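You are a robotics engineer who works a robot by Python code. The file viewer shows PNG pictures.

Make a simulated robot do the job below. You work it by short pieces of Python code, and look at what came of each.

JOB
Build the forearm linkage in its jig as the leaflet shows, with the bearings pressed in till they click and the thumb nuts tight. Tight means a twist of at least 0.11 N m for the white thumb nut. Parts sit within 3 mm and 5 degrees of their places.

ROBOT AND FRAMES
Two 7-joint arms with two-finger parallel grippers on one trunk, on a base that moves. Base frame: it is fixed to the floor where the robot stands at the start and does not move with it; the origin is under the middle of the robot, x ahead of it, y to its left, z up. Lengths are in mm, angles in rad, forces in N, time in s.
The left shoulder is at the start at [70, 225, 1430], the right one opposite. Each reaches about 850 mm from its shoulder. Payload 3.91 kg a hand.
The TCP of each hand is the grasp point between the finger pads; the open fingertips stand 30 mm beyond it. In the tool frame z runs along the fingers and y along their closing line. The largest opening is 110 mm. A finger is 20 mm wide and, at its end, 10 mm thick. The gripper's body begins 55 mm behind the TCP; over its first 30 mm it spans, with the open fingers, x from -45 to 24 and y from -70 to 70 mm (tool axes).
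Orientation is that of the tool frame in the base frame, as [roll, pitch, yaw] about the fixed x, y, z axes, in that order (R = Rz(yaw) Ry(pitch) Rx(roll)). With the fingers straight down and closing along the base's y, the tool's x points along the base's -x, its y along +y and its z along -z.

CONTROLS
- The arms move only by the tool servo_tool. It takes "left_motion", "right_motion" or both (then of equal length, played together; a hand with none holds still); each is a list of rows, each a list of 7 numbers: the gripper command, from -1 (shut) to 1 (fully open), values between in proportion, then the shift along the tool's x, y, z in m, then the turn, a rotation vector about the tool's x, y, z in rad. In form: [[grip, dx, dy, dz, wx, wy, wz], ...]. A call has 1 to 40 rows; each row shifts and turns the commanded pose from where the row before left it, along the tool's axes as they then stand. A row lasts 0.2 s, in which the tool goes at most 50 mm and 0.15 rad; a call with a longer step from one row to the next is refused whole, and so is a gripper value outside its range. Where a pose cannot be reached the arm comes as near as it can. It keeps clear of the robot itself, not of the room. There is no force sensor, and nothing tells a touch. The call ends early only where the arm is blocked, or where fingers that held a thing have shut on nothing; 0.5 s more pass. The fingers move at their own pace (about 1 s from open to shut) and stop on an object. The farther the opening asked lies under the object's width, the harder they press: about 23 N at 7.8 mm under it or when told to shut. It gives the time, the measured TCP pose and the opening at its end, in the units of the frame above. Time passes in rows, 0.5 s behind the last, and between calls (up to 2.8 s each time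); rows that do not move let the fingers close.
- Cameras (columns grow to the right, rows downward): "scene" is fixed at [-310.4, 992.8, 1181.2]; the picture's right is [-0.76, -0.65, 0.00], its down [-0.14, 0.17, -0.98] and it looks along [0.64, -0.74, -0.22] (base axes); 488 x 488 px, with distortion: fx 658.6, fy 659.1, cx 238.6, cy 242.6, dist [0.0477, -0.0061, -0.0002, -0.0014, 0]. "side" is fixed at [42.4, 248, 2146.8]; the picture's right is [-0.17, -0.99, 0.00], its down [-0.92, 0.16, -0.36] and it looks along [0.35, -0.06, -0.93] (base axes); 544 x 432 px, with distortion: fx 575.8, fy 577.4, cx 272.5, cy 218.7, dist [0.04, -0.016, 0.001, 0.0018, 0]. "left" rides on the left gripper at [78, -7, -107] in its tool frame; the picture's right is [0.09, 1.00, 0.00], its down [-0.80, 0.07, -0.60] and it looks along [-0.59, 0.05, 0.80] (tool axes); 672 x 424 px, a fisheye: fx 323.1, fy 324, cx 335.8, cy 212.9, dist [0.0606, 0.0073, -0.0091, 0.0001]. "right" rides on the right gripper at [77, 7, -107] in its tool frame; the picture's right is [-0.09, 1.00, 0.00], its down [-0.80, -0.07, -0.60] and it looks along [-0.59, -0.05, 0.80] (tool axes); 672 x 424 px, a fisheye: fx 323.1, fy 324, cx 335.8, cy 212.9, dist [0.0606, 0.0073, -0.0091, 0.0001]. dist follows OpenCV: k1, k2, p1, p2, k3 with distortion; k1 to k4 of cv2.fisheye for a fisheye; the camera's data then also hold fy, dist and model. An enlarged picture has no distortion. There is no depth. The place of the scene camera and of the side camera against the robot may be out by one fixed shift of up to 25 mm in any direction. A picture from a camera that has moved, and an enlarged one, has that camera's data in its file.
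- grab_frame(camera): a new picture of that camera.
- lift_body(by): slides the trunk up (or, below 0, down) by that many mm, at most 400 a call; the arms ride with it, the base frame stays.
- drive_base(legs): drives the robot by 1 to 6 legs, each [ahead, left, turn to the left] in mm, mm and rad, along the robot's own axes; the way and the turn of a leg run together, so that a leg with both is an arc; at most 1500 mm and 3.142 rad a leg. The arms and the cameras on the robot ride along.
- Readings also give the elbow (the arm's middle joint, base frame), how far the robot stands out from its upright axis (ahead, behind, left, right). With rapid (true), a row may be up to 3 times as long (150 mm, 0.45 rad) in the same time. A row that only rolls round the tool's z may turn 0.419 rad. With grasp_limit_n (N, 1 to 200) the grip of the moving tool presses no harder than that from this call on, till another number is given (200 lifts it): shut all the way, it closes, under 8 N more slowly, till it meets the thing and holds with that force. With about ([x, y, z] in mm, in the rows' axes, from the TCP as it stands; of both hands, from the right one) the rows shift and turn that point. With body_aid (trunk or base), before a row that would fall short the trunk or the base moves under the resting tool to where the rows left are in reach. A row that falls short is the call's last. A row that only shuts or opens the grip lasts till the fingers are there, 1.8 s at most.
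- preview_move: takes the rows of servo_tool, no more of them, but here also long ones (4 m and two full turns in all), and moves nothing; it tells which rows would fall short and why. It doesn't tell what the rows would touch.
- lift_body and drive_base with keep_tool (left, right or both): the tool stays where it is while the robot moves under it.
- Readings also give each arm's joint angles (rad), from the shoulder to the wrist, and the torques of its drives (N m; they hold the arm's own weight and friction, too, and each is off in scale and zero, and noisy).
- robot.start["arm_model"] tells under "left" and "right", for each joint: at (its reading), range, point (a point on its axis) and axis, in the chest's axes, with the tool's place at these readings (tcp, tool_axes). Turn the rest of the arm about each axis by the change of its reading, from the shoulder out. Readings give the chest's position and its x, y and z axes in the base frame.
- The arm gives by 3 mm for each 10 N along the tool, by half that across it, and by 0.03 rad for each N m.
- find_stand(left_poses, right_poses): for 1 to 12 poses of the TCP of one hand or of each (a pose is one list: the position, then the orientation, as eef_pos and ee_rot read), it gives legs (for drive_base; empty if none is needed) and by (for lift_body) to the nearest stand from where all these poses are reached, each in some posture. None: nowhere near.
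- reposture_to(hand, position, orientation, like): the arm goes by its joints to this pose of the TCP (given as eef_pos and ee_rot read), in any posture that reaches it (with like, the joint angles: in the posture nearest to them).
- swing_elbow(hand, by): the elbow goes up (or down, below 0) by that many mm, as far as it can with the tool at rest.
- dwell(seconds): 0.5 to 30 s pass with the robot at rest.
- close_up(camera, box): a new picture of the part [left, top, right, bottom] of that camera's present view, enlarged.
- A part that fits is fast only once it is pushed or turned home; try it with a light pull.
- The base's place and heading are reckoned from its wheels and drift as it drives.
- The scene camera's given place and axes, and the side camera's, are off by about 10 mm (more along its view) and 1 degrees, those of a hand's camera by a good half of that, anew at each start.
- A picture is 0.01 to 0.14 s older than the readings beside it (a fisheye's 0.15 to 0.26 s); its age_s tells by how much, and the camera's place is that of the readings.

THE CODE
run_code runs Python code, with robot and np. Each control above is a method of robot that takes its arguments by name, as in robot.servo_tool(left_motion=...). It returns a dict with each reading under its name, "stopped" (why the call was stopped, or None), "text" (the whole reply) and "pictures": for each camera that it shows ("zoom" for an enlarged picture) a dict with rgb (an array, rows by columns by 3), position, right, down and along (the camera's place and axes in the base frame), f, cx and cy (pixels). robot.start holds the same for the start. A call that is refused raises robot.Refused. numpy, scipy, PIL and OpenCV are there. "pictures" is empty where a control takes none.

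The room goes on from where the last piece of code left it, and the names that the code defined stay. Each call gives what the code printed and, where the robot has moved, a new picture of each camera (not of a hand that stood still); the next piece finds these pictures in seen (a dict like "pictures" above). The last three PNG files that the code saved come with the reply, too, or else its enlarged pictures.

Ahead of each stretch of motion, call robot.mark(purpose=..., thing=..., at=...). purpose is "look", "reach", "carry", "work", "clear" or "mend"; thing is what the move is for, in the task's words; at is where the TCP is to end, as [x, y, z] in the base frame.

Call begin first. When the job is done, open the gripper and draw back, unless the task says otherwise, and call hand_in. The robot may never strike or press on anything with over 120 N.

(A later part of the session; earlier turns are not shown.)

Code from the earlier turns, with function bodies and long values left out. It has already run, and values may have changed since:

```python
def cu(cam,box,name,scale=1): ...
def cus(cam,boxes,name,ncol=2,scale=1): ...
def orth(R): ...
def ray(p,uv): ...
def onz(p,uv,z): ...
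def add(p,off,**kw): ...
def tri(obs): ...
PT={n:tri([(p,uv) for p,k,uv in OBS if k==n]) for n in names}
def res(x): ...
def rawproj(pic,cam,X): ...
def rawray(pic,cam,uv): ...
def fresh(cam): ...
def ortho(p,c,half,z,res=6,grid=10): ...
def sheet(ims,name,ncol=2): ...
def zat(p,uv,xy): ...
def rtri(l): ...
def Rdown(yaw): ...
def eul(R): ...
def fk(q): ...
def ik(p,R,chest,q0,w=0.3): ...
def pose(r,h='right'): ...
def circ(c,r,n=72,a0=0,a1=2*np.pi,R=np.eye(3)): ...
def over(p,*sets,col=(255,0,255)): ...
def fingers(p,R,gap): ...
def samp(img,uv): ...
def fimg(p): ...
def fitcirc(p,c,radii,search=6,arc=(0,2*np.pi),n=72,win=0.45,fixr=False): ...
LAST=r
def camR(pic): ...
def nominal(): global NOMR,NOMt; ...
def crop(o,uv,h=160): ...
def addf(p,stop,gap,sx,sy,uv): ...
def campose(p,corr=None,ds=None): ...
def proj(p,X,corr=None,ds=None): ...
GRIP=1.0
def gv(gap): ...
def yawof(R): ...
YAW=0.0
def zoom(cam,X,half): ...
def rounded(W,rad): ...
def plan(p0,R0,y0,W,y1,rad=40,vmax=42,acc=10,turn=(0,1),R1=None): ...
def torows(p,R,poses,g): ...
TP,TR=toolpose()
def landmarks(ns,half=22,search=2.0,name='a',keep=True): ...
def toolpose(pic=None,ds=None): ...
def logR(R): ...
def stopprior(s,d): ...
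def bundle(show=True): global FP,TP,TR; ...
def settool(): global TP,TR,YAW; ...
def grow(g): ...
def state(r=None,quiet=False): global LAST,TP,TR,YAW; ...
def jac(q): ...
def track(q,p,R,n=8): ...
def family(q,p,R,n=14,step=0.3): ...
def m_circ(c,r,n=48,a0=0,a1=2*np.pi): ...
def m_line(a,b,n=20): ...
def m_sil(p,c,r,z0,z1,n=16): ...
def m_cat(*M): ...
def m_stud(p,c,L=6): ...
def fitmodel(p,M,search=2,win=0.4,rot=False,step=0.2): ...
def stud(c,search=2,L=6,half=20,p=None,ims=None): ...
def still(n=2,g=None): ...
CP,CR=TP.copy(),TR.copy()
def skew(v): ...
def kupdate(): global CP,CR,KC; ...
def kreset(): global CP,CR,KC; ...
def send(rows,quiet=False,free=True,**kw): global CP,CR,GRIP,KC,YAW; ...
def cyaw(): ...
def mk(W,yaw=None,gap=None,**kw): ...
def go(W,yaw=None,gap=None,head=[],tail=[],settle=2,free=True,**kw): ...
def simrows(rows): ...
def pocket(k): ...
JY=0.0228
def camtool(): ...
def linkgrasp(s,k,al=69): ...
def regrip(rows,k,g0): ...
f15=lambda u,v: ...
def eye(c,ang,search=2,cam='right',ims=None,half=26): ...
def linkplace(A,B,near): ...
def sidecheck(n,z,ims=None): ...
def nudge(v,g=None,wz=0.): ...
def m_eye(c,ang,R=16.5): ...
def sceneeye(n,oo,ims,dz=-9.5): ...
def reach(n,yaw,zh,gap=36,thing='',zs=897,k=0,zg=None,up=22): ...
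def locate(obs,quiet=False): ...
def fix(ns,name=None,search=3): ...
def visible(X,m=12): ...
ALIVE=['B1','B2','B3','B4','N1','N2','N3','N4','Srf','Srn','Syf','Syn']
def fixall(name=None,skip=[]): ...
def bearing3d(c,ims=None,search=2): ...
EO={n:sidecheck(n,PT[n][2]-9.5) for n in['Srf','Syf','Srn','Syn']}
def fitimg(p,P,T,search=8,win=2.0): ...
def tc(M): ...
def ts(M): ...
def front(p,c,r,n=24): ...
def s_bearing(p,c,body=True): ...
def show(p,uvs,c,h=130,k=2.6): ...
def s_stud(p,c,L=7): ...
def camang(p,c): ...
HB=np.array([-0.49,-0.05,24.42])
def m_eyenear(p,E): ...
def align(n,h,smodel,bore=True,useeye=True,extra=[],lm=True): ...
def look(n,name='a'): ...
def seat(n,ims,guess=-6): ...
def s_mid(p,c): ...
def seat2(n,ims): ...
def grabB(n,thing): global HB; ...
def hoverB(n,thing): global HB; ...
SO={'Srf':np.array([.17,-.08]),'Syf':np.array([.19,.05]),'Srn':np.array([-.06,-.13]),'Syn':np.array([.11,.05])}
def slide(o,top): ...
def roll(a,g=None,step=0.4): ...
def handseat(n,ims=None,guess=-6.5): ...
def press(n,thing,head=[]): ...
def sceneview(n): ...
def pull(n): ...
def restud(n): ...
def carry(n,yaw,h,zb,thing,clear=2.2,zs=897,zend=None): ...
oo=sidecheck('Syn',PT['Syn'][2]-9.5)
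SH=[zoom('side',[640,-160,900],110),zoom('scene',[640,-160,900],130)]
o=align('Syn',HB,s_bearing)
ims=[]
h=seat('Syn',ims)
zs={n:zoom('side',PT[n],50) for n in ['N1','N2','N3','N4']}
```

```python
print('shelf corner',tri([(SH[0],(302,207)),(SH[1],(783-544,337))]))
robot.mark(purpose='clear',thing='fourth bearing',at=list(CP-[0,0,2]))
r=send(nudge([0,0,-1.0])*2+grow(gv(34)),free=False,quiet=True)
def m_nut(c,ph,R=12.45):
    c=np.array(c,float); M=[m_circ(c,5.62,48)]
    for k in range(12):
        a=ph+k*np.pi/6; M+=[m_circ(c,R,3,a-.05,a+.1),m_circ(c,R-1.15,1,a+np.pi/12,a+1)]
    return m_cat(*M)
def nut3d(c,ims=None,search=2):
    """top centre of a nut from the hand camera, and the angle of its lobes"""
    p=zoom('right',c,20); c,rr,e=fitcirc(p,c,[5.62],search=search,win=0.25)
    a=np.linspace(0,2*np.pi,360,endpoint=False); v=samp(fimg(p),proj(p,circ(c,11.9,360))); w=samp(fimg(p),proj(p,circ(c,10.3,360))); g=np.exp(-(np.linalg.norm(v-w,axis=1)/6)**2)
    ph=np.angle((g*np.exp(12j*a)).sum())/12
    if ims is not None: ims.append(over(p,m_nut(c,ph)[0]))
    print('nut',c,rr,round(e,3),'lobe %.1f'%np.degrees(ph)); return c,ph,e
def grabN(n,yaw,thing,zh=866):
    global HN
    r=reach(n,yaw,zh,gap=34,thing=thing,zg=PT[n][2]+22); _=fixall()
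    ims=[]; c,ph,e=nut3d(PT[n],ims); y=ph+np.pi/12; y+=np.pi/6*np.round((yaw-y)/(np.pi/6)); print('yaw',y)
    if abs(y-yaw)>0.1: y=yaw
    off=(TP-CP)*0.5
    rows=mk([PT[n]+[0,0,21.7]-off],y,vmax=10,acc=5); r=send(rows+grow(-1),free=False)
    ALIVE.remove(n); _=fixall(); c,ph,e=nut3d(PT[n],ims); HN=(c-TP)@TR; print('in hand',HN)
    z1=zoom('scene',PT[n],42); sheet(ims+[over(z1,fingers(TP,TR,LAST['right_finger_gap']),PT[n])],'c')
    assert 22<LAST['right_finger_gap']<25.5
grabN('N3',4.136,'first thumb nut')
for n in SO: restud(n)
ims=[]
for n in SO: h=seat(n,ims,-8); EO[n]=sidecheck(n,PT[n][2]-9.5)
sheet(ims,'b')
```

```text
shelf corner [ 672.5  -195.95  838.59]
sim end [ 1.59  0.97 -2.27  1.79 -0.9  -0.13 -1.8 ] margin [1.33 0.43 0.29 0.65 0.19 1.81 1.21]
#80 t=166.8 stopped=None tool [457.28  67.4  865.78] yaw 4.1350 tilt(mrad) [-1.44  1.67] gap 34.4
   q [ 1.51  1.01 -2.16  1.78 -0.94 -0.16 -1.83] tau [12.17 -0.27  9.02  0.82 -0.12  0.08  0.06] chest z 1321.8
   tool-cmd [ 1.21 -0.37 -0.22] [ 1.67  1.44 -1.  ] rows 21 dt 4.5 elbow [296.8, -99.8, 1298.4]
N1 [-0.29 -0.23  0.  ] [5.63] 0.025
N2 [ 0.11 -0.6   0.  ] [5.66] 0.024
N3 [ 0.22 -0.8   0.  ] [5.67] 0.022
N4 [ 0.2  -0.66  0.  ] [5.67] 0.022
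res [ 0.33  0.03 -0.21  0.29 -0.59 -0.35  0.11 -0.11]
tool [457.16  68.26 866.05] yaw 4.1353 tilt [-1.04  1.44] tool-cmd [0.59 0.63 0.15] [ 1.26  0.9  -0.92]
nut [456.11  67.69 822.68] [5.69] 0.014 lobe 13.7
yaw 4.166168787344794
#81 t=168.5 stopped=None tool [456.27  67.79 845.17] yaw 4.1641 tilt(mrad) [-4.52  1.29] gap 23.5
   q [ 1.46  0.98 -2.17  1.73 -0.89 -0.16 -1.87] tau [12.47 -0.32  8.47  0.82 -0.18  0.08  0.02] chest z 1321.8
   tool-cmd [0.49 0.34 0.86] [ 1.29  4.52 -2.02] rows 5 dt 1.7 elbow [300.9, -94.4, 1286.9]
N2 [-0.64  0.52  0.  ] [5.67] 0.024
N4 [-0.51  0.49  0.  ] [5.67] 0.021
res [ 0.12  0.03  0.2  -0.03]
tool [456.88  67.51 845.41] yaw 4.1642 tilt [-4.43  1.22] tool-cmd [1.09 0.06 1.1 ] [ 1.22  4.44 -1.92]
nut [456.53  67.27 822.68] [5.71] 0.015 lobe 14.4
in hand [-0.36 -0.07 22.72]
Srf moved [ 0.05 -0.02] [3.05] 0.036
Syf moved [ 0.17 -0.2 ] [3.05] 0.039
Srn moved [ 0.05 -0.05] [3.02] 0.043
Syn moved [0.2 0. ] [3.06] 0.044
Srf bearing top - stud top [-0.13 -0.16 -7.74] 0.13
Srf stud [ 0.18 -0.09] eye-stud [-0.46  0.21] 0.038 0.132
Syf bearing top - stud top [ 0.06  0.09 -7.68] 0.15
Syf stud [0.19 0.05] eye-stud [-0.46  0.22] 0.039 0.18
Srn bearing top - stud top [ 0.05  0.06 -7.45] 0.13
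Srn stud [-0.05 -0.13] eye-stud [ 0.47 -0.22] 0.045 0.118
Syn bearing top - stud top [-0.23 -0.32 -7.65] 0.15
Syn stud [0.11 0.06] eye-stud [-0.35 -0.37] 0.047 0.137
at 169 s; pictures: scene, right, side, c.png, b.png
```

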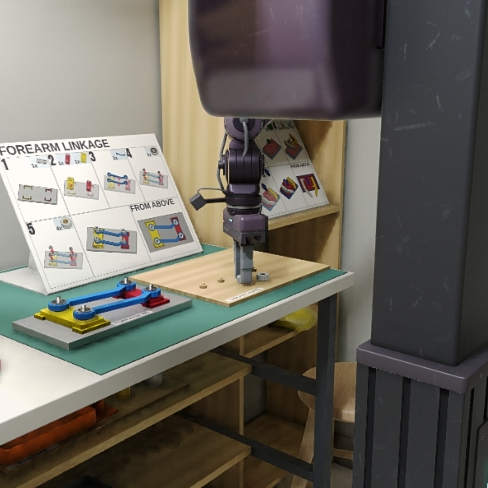

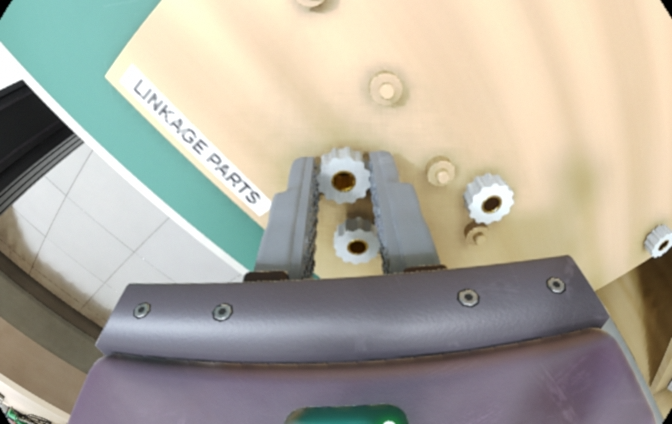

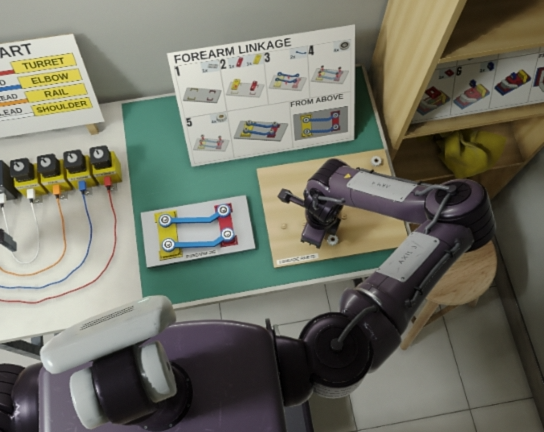

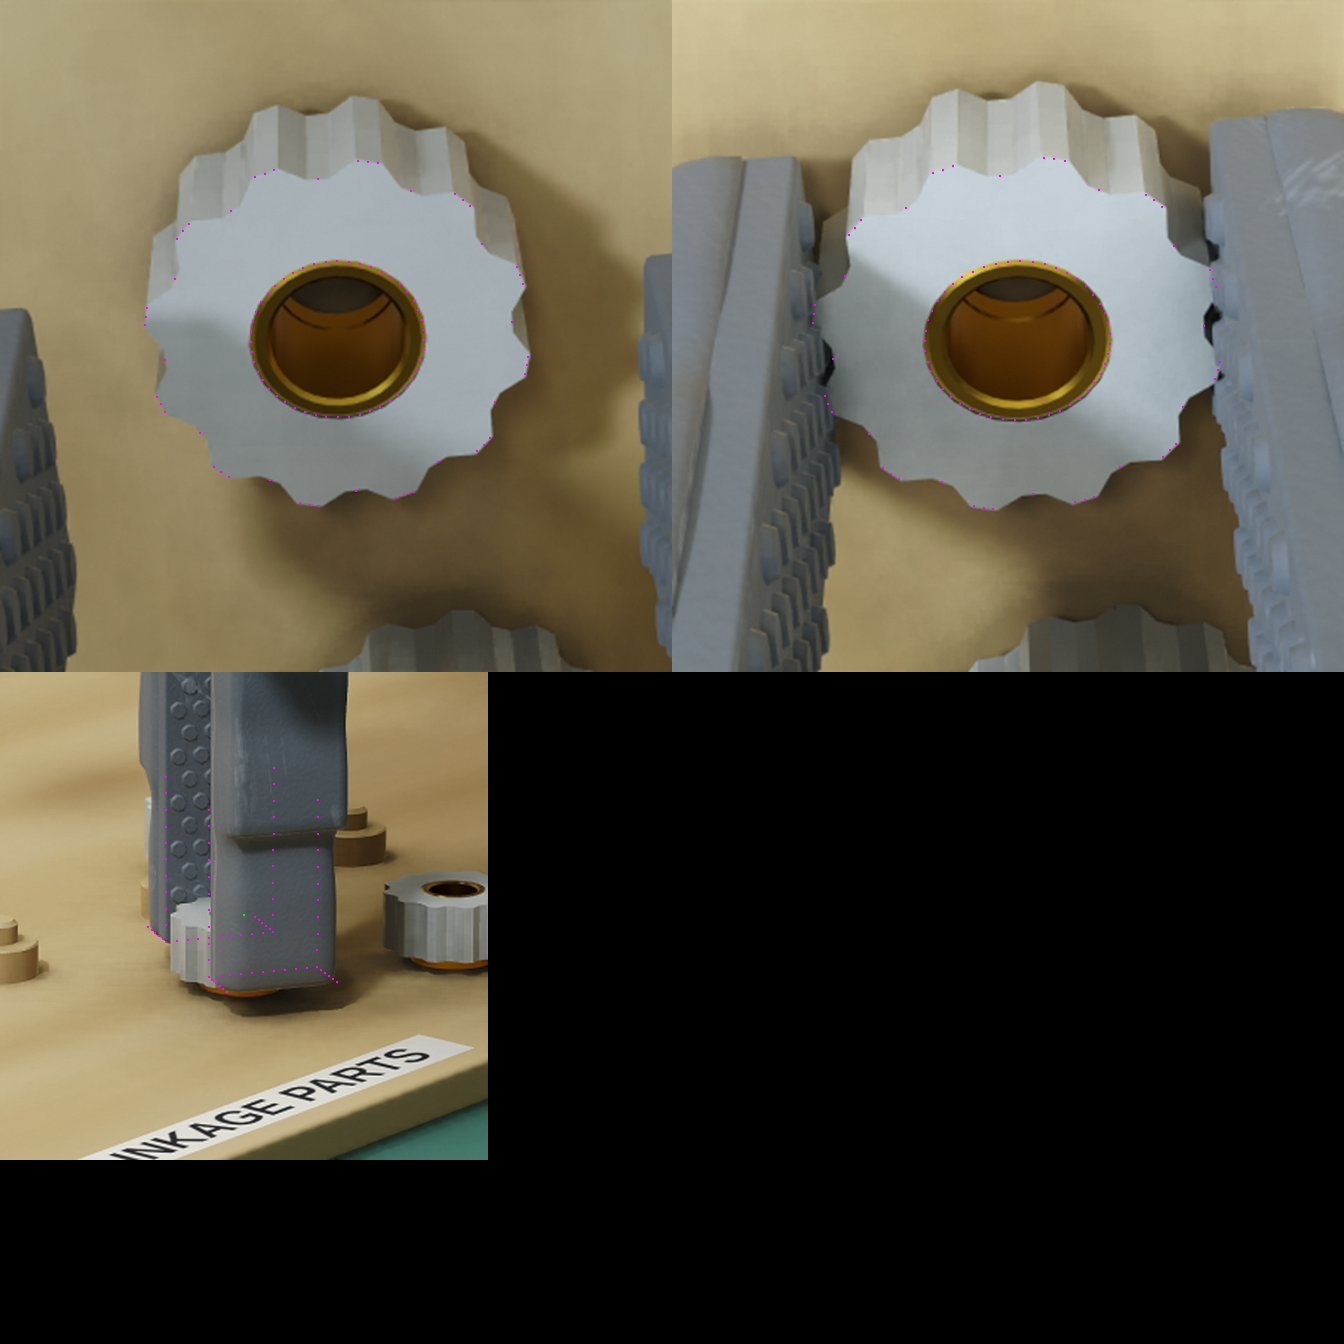

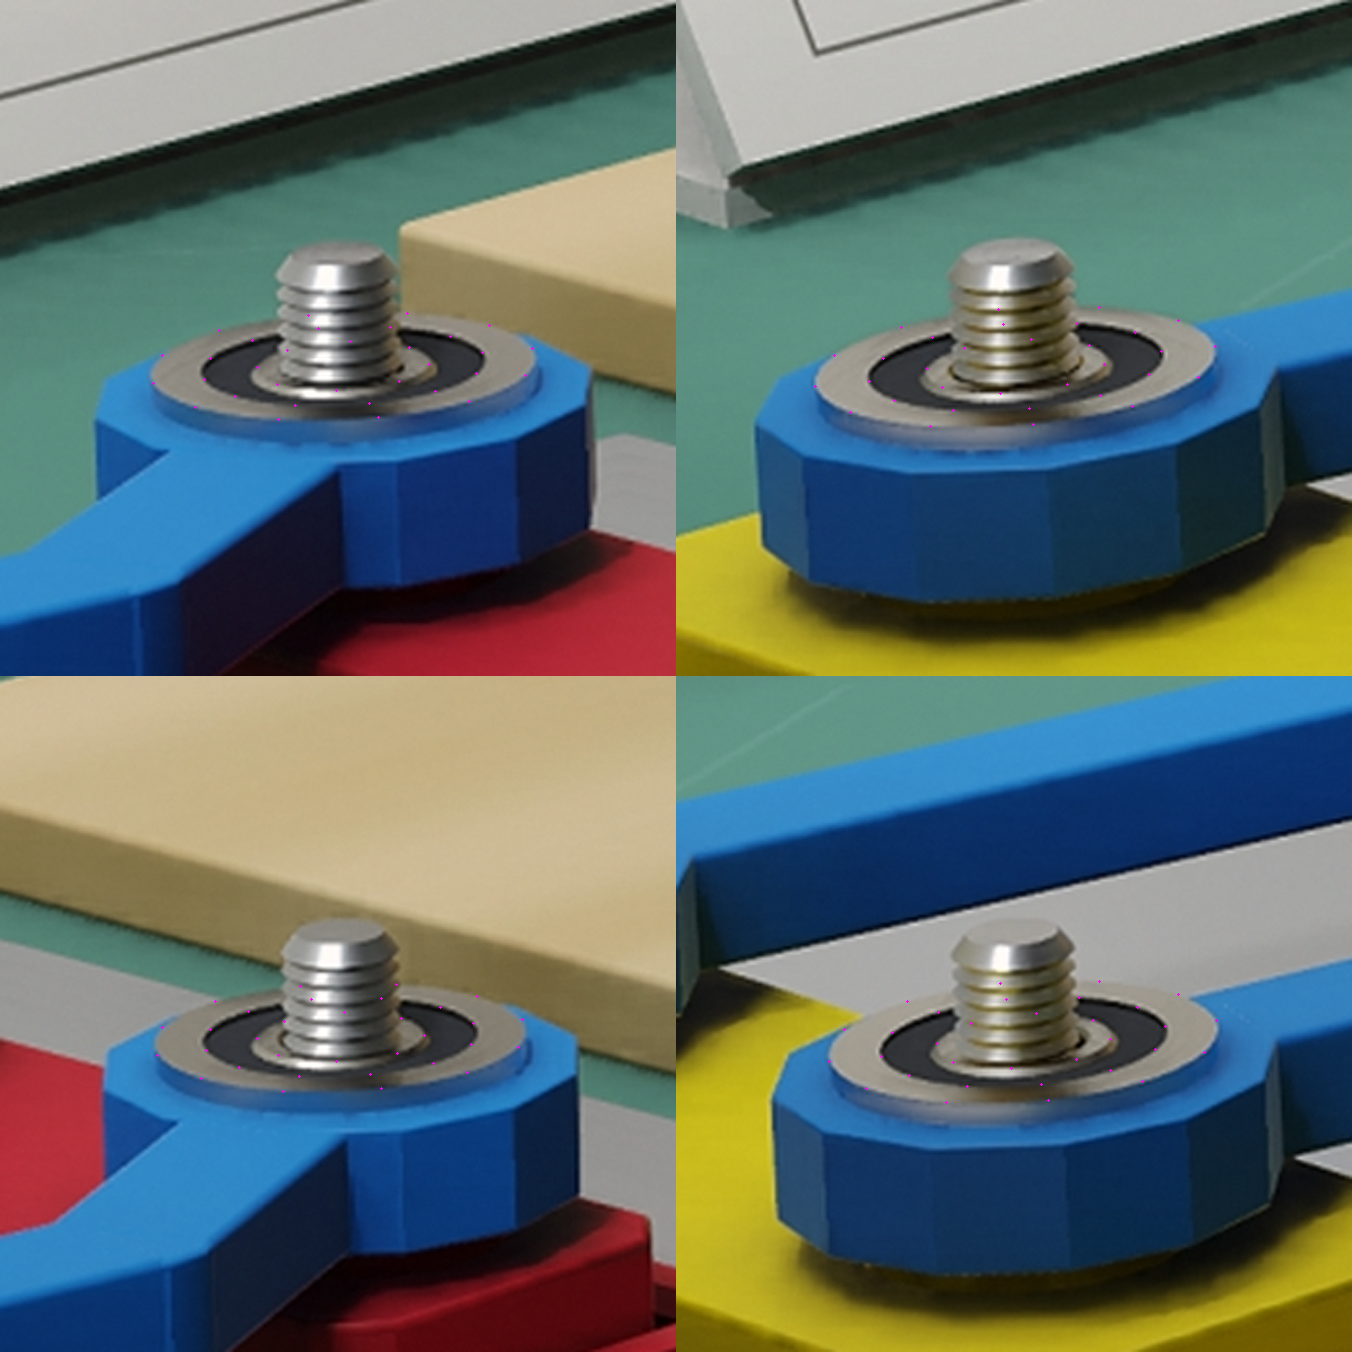

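```python
YN=5.55
r=carry('Srn',YN,HN,13.2,'first thumb nut',clear=2.6,zs=903,zend=PT['Srn'][2]+33)
def s_nut(p,c):
    c=np.array(c,float); return m_cat(tc(m_circ(c,5.62,48)),tc(m_circ(c,4.6,24)))
ims=[]; c,ph,e=nut3d(TP+TR@HN,ims); print((c-TP)@TR); HN=(c-TP)@TR
o=align('Srn',HN,s_nut)
print([l for l in LAST['text'].split('\n') if 'allow' in l])
```

```text
sim end [ 1.57  0.37 -2.16  1.67 -0.99 -0.05 -2.7 ] margin [1.36 0.77 0.39 0.64 0.43 1.84 0.31]
#82 t=172.8 stopped=None tool [483.69 276.45 887.64] yaw 5.5508 tilt(mrad) [ 1.07 -2.14] gap 23.5
   q [ 1.55  0.39 -2.13  1.68 -1.01 -0.08 -2.7 ] tau [15.86 -0.11  9.56  0.08 -0.16 -0.01  0.02] chest z 1321.2
   tool-cmd [-0.88  0.53  0.29] [-2.14 -1.07  0.83] rows 21 dt 4.3 elbow [406.5, 48.4, 1309.7]
nut [483.95 276.09 864.92] [5.71] 0.017 lobe 2.7
[-0.38 -0.07 22.72]
scene stud [0.35 0.35] 0.63 part [-0.48 -2.4 ] 0.69
eye [ 0.68 -0.82  0.  ] 0.043
res [-0.24  0.54  0.21 -1.26]
tool [483.33 276.94 888.17] yaw 5.5508 tilt [ 1.03 -2.17] tool-cmd [-0.95  0.85  0.74] [-2.03 -0.88  0.6 ]
offset [-2.01  0.95 16.62]
["right joints allow a turn about the tool's z of: [5.934, -0.524]"]
at 173 s; pictures: scene, right, side, a.png
```

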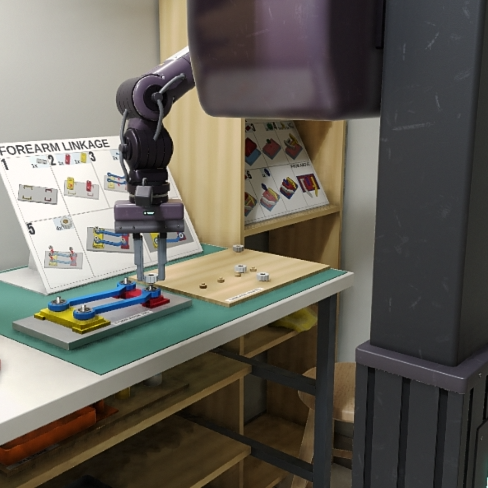

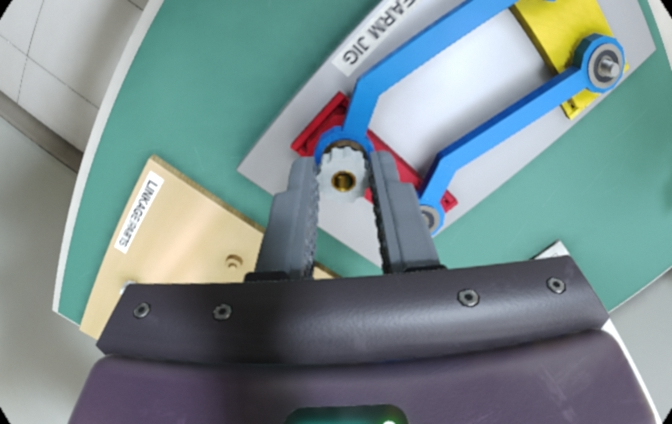

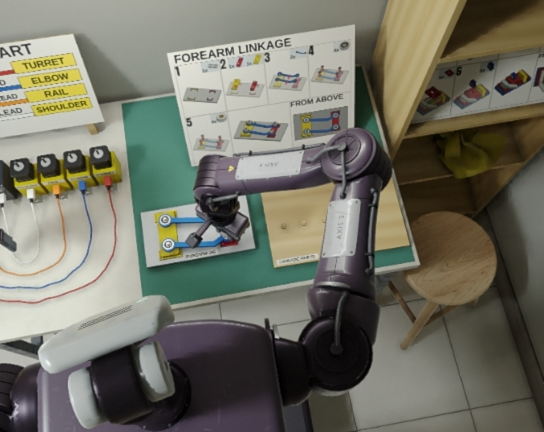

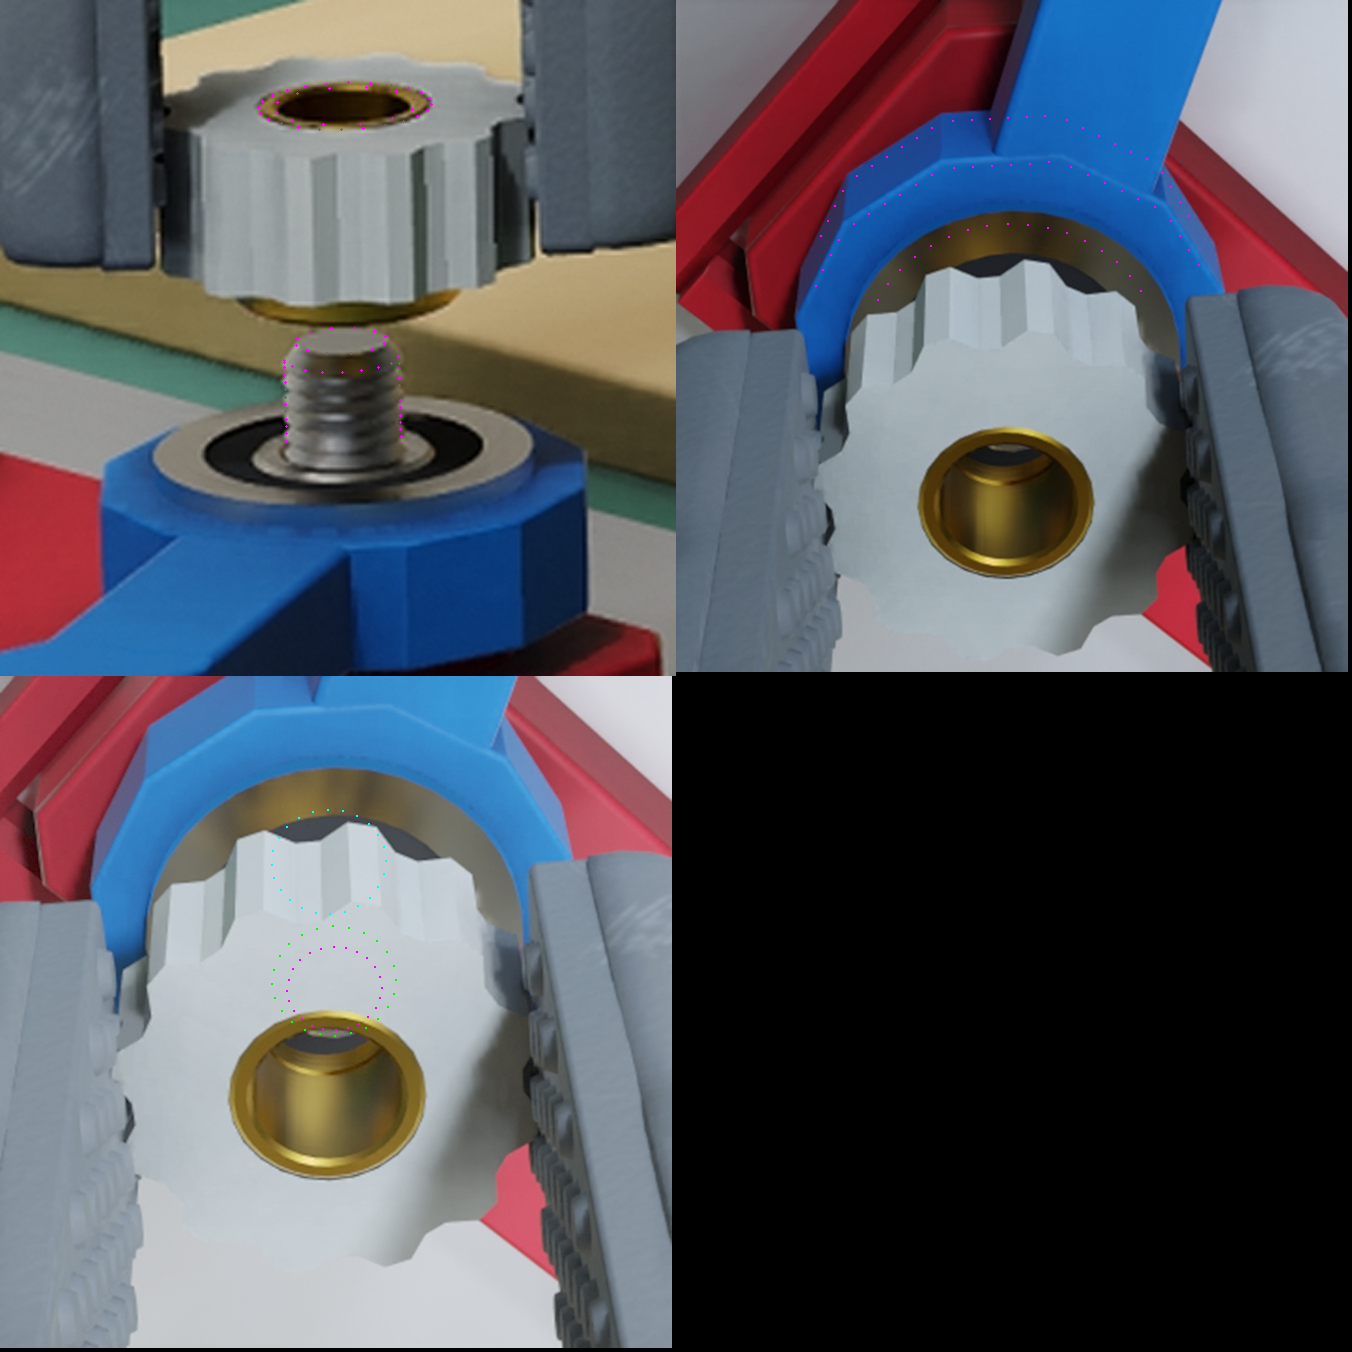

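```python
def m_eyenear(p,E):
    a=camang(p,E); P,N=m_cat([x[:72] for x in m_eye(E,JY,16.4)],[x[:72] for x in m_eye(E-[0,0,8.5],JY,16.45)],m_circ(E+[0,0,1.8],12.5,90)); v=(P-E)[:,:2]; k=(v@[np.cos(a),np.sin(a)])>0.45*np.linalg.norm(v,axis=1); return P[k],N[k]
r=send(nudge(np.r_[-o[:2]*0.5,-1.3])+nudge(np.r_[-o[:2]*0.3,-1.4])+still(3),free=False)
o=align('Srn',HN,s_nut)
assert np.linalg.norm(o[:2])<1.0
def nuth(n,ims=None,guess=None):
    S=PT[n]; c=TP+TR@HN if guess is None else S+[0,0,guess]; ps=zoom('scene',S,42); d,e,uv=fitimg(ps,*s_nut(ps,c),search=12); h=zat(ps,proj(ps,c)+d,S)-S
    if ims is not None: ims.append(show(ps,uv[::3],proj(ps,S)))
    print('nut top - stud top',h,round(e,2)); return h[2]
r=send(nudge(np.r_[-o[:2]*0.6,-0.8])+nudge([0,0,-1.2])+nudge([0,0,-1.5])+nudge([0,0,-1.5])+still(2),free=False)
ims=[]; h=nuth('Srn',ims); c,ph,e=nut3d(TP+TR@HN,ims); print((c-TP)@TR); sheet(ims,'b')
```

```text
#83 t=173.9 stopped=None tool [485.41 276.27 884.79] yaw 5.5512 tilt(mrad) [ 1.16 -1.94] gap 23.5
   q [ 1.55  0.39 -2.13  1.67 -1.01 -0.08 -2.71] tau [15.43 -0.64  9.31 -0.09 -0.16  0.14  0.  ] chest z 1321.2
   tool-cmd [-0.48  0.94  0.05] [-1.8  -1.01  0.96] rows 5 dt 1.1 elbow [406.2, 46.0, 1306.5]
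scene stud [-0.27  2.59] 0.63 part [ 2.26 -3.45] 0.78
eye [ 0.26 -0.53  0.  ] 0.05
res [-0.82  0.64  0.47 -0.8 ]
tool [484.98 276.34 885.42] yaw 5.5512 tilt [ 1.15 -1.93] tool-cmd [-0.91  1.01  0.68] [-1.79 -1.    0.97]
offset [-0.36  0.36 13.87]
#84 t=175.2 stopped=None tool [486.01 276.05 880.85] yaw 5.5501 tilt(mrad) [-0.98 -2.68] gap 23.5
   q [ 1.54  0.38 -2.13  1.65 -1.   -0.07 -2.72] tau [14.9   0.34  8.66 -0.68 -0.2  -0.11 -0.08] chest z 1320.1
   tool-cmd [-0.09  0.94  1.12] [-2.54  1.12 -0.08] rows 6 dt 1.3 elbow [405.6, 46.1, 1303.4]
nut top - stud top [0.25 0.28 9.56] 0.73
nut [486.24 275.68 858.13] [5.7] 0.014 lobe 2.4
[-0.4  -0.07 22.72]
at 175 s; pictures: scene, right, side, a.png, b.png
```

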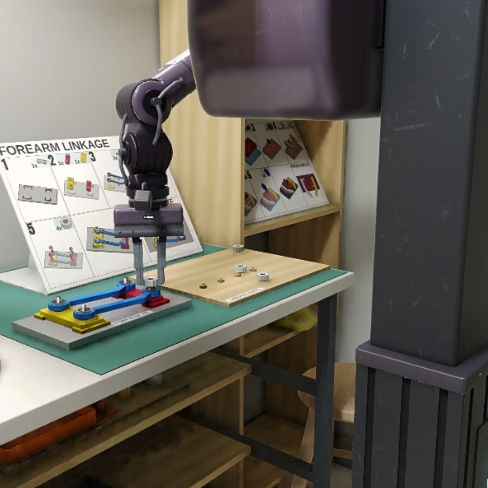

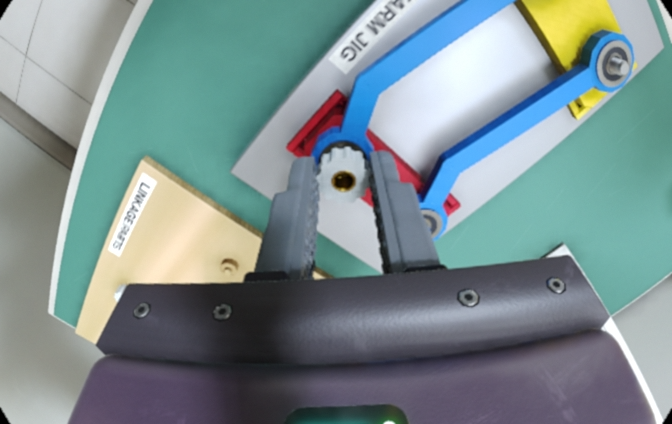

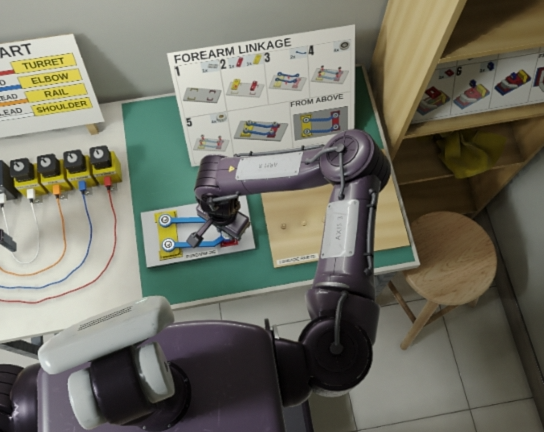

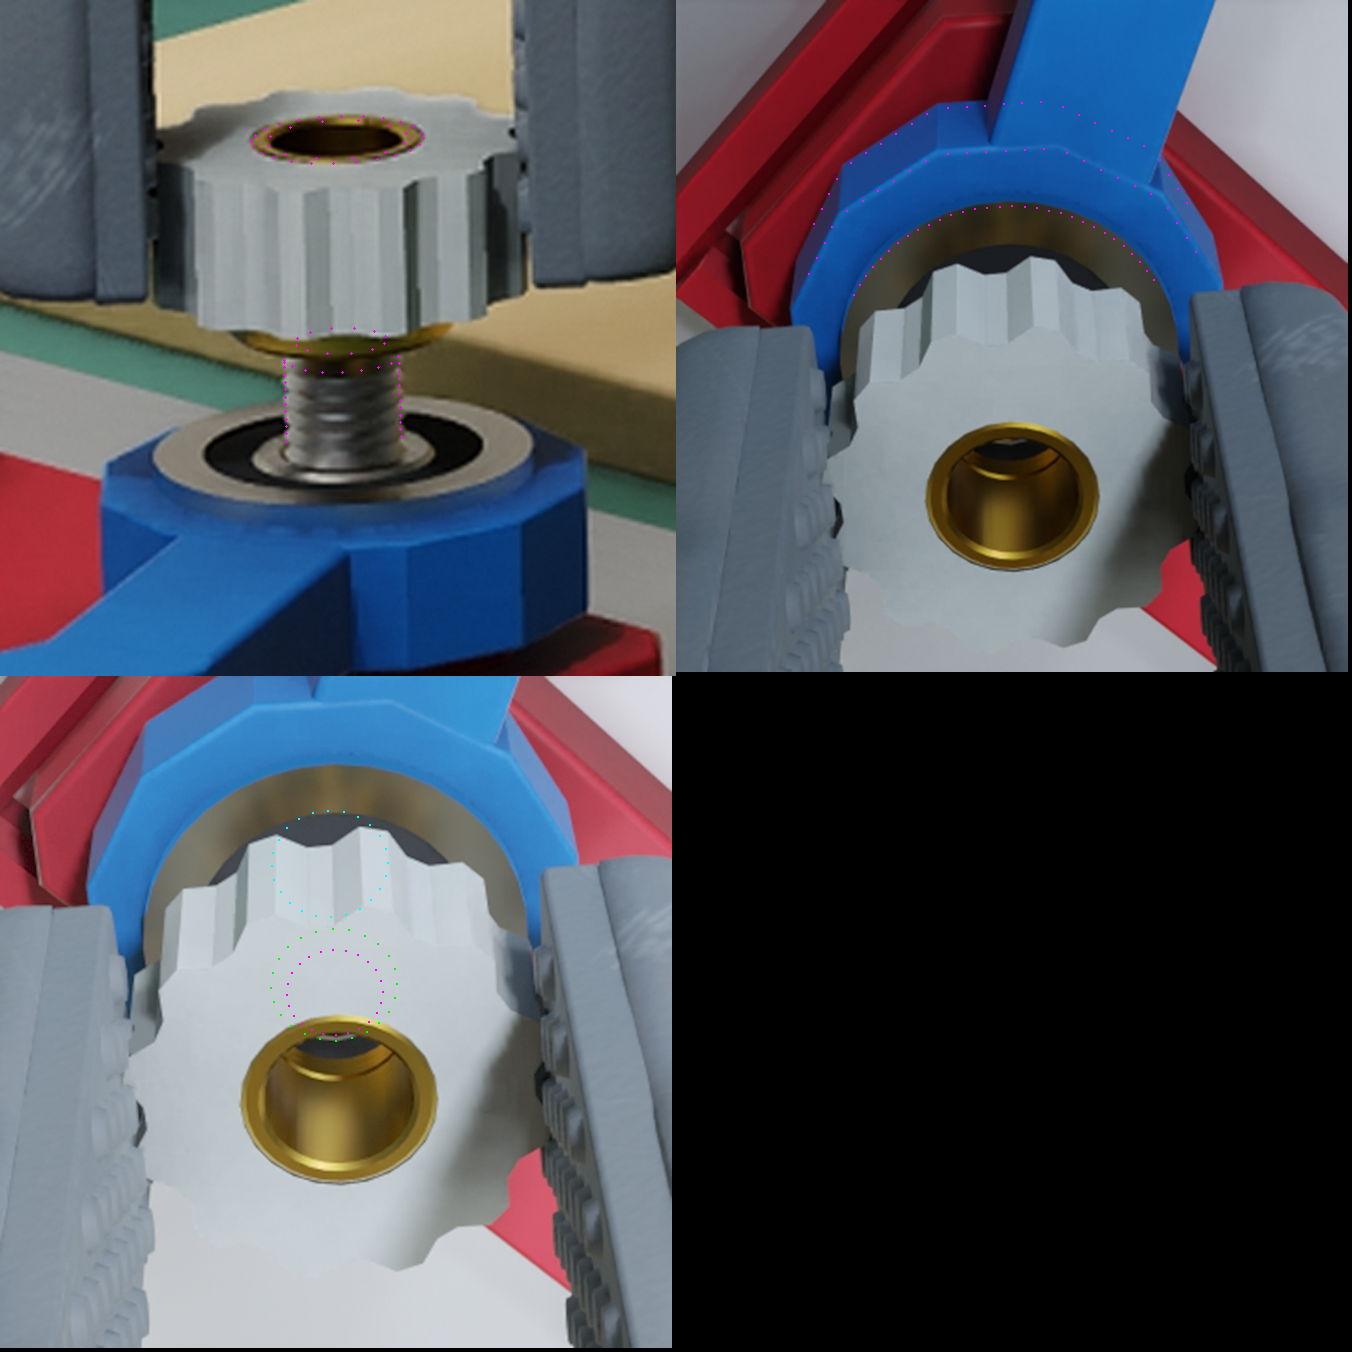

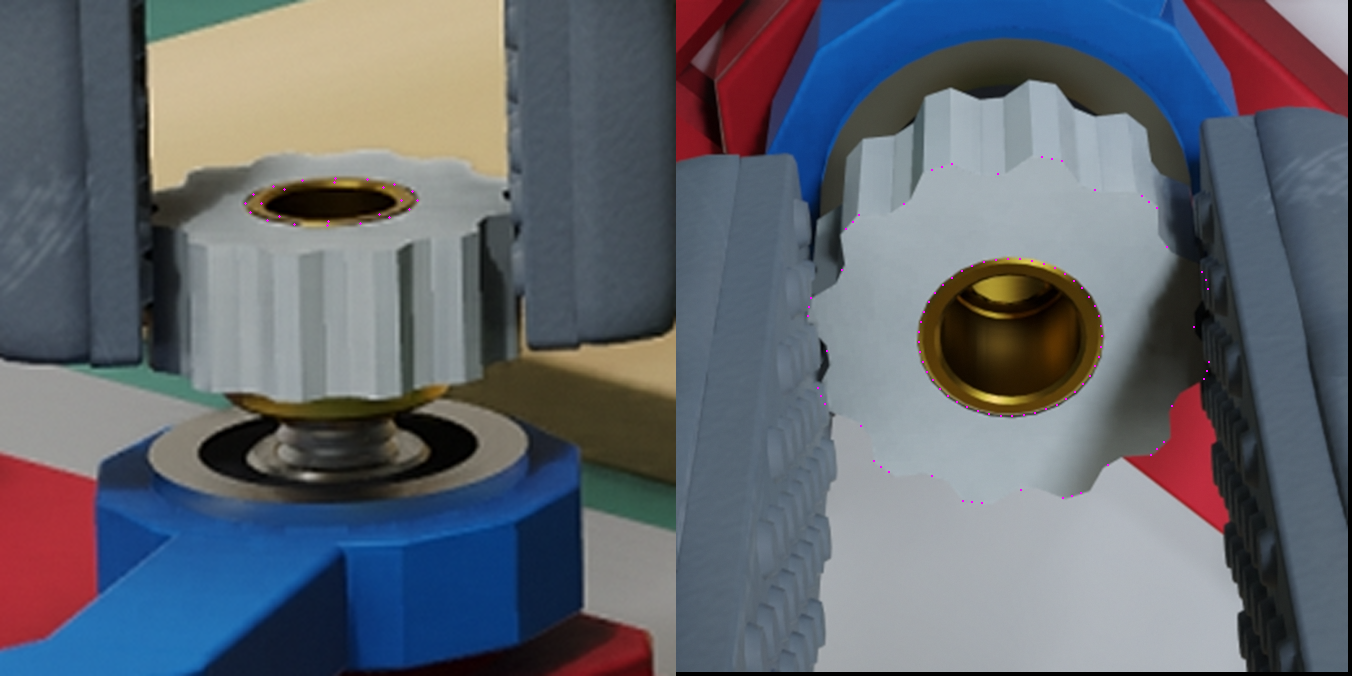

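```python
r=send(nudge([0,0,-1.0])*2+still(1),free=False)
ims=[]; h=nuth('Srn',ims); sheet(ims,'b')
print(robot.preview_move(right_motion=roll(5.236))['text'])
```

```text
#85 t=175.9 stopped=None tool [486.04 276.05 880.86] yaw 5.5500 tilt(mrad) [ 0.42 -3.57] gap 23.5
   q [ 1.54  0.38 -2.13  1.65 -1.   -0.08 -2.72] tau [12.96  0.14  7.93 -0.04 -0.01  0.   -0.02] chest z 1320.1
   tool-cmd [-0.06  0.94  3.13] [-3.43 -0.28 -0.16] rows 3 dt 0.7 elbow [405.6, 46.1, 1303.4]
nut top - stud top [0.23 0.25 9.5 ] 0.74
every row is in reach
at 176 s; pictures: scene, side, b.png
```

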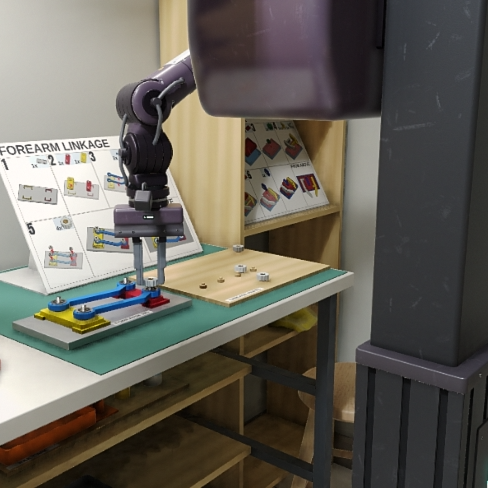

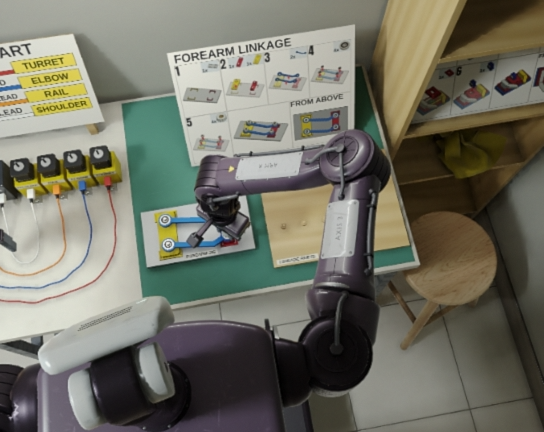

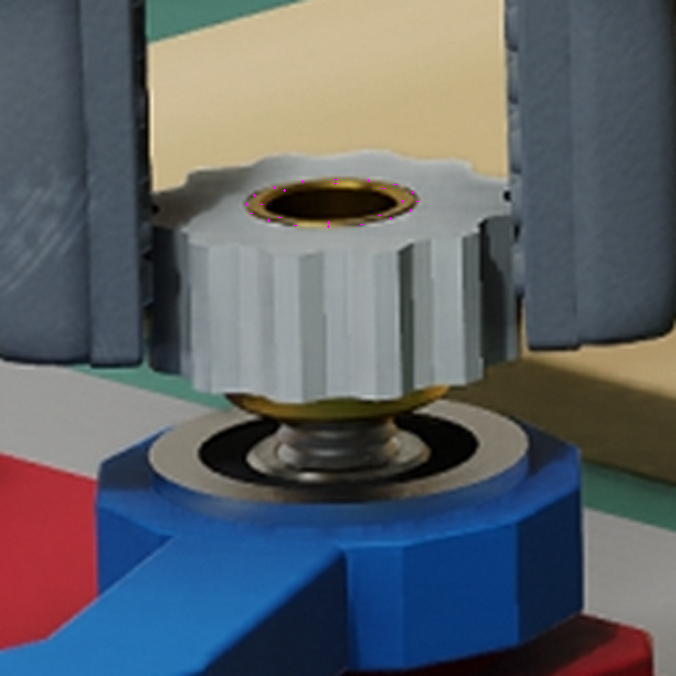

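```python
S=PT['Srn']
robot.mark(purpose='work',thing='first thumb nut',at=[S[0],S[1],S[2]+28.3])
def nutstate(n,ims,scene=True):
    h=nuth(n,ims) if scene else None
    c,ph,e=nut3d(TP+TR@HN,ims); sl=(ph+np.pi/12-YAW+np.pi/12)%(np.pi/6)-np.pi/12; print('in hand',(c-TP)@TR,'lobe phase %.1f'%np.degrees(sl),'tau7',LAST['right_joint torques'][6]); return h,sl
ims=[]
r=send(roll(np.pi),free=False,grasp_limit_n=12); nutstate('Srn',ims)
r=send(roll(2.094),free=False); nutstate('Srn',ims); sheet(ims,'a')
print([l for l in LAST['text'].split('\n') if 'allow' in l])
```

```text
#86 t=178.0 stopped=None tool [486.59 275.63 879.13] yaw 2.4083 tilt(mrad) [ 0.97 -5.2 ] gap 23.8
   q [ 1.21  0.49 -1.67  1.59 -1.3  -0.33  0.24] tau [12.81 -1.91  9.49  1.63  0.36  0.12  0.07] chest z 1319.5
   tool-cmd [0.49 0.52 1.39] [-5.05 -0.82 -0.33] rows 8 dt 2.1 elbow [377.6, 21.5, 1224.5]
nut top - stud top [0.39 0.43 8.88] 0.59
nut [486.21 275.72 856.4 ] [5.59] 0.034 lobe 3.6
in hand [-0.44  0.12 22.72] lobe phase 0.6 tau7 0.07
#87 t=179.5 stopped=None tool [486.14 275.63 879.45] yaw 0.3146 tilt(mrad) [-2.03 -2.15] gap 23.8
   q [ 1.23  0.49 -1.7   1.59 -1.28 -0.31  2.33] tau [12.82 -0.6   9.01  1.21  0.37  0.1   0.09] chest z 1321.0
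   tool-cmd [0.04 0.52 1.72] [-2.    2.17 -0.03] rows 6 dt 1.5 elbow [377.1, 23.5, 1227.0]
nut top - stud top [0.32 0.35 8.58] 0.75
nut [486.68 275.57 856.73] [5.57] 0.034 lobe 5.7
in hand [-0.56 -0.2  22.72] lobe phase 2.7 tau7 0.09
["right joints allow a turn about the tool's z of: [0.698, -5.76]"]
at 180 s; pictures: scene, right, side, a.png
```

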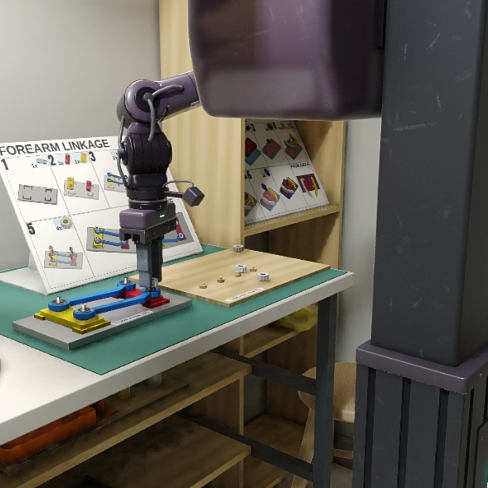

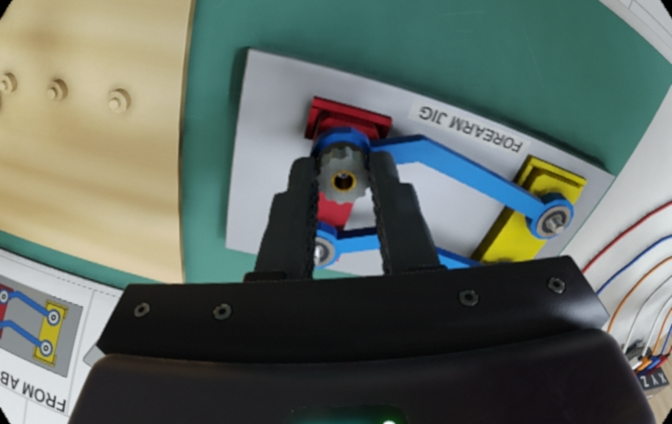

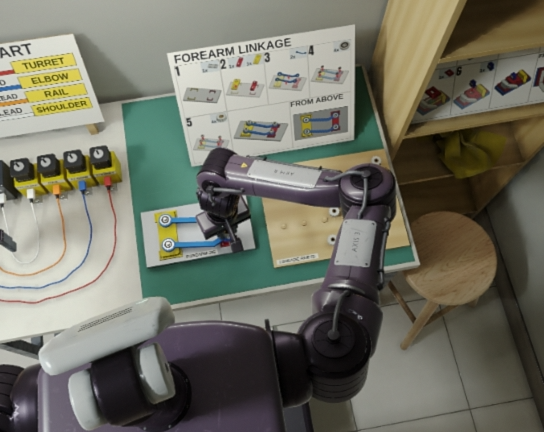

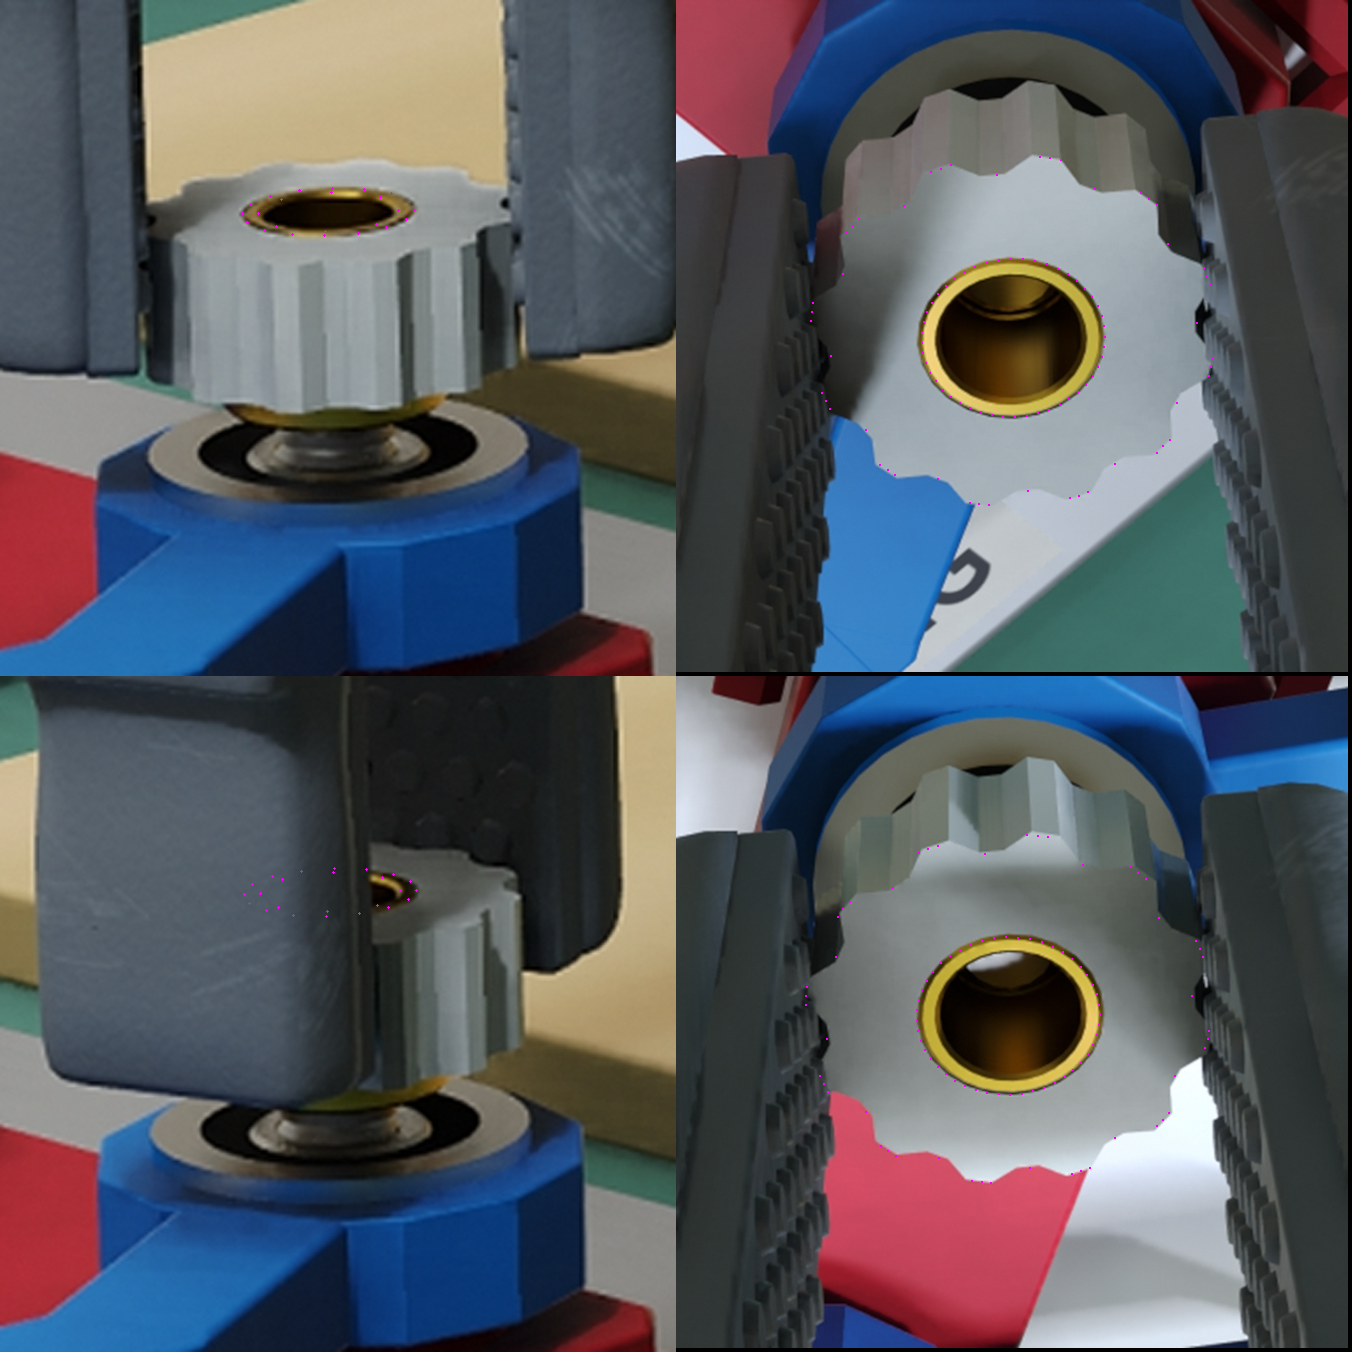

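```python
print(TP,CP,YAW,cyaw())
print(LAST['text'])
```

```text
[486.14 275.63 879.45] [486.1  275.11 877.73] 0.3145771155689373 0.31460117617153815
t: 179.5
left_eef_pos: [485.9, 779.3, 991.5]
left_ee_rot: [-3.141, -0.003, -3.141]
left_finger_gap: 109.9
left_joint angles: [-0.822, 2.122, 0.314, 1.791, -0.927, 0.237, 2.182]
left_joint torques: [8.87, 9.63, 6.37, -2.15, 0.03, 0.04, -0.09]
left_elbow: [251.9, 844.1, 1418.3]
right_eef_pos: [486.5, 275.8, 879.5]
right_ee_rot: [-3.141, -0.002, -2.827]
right_finger_gap: 23.8
right_joint angles: [1.227, 0.487, -1.698, 1.588, -1.281, -0.311, 2.334]
right_joint torques: [12.82, -0.6, 9.01, 1.21, 0.37, 0.1, 0.09]
right_elbow: [377.1, 23.5, 1227.0]
right joints allow a turn about the tool's z of: [0.698, -5.76]
trunk travel left (down, up): [-816.0, 124.0]
robot x, y, heading: [47.5, 368.1, 0.004]
stands out: [516.0, 265.0, 556.0, 415.0]
chest position: [54.5, 370.1, 1321.0]
chest axes: [[1.0, 0.001, -0.0031], [-0.001, 1.0, -0.0012], [0.0031, 0.0012, 1.0]]
at 180 s; pictures: none, as the robot has not moved
```

```python
PITCH=1.25
def helix(a,dz,g=None,step=0.4):
    n=int(np.ceil(abs(a)/step)); return [[GRIP if g is None else g,0,0,0,0,0,a/n]]*n
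def regrab(a=5.236,gap=33):
    g=gv(gap)
    return grow(g)+roll(-a,g)+grow(-1)
robot.mark(purpose='work',thing='first thumb nut',at=[float(CP[0]),float(CP[1]),float(CP[2])])
r=send(regrab()+roll(5.236,-1)+still(1,-1),free=False,grasp_limit_n=12)
ims=[]; nutstate('Srn',ims); sheet(ims,'a')
```

```text
#88 t=187.6 stopped=None tool [487.2 275.3 877.8] yaw 0.3137 tilt(mrad) [-6.57 -0.31] gap 23.8
   q [ 1.2   0.49 -1.66  1.58 -1.3  -0.33  2.31] tau [15.42 -0.38 10.79  1.57 -0.18 -0.05  0.01] chest z 1320.6
   tool-cmd [1.1  0.19 0.07] [-0.17  6.72 -0.87] rows 31 dt 8.1 elbow [373.6, 20.4, 1216.4]
nut top - stud top [-0.14 -0.16  8.09] 0.73
nut [487.81 275.29 855.07] [5.63] 0.033 lobe 3.3
in hand [-0.72 -0.24 22.72] lobe phase 0.3 tau7 0.01
at 188 s; pictures: scene, side, a.png
```

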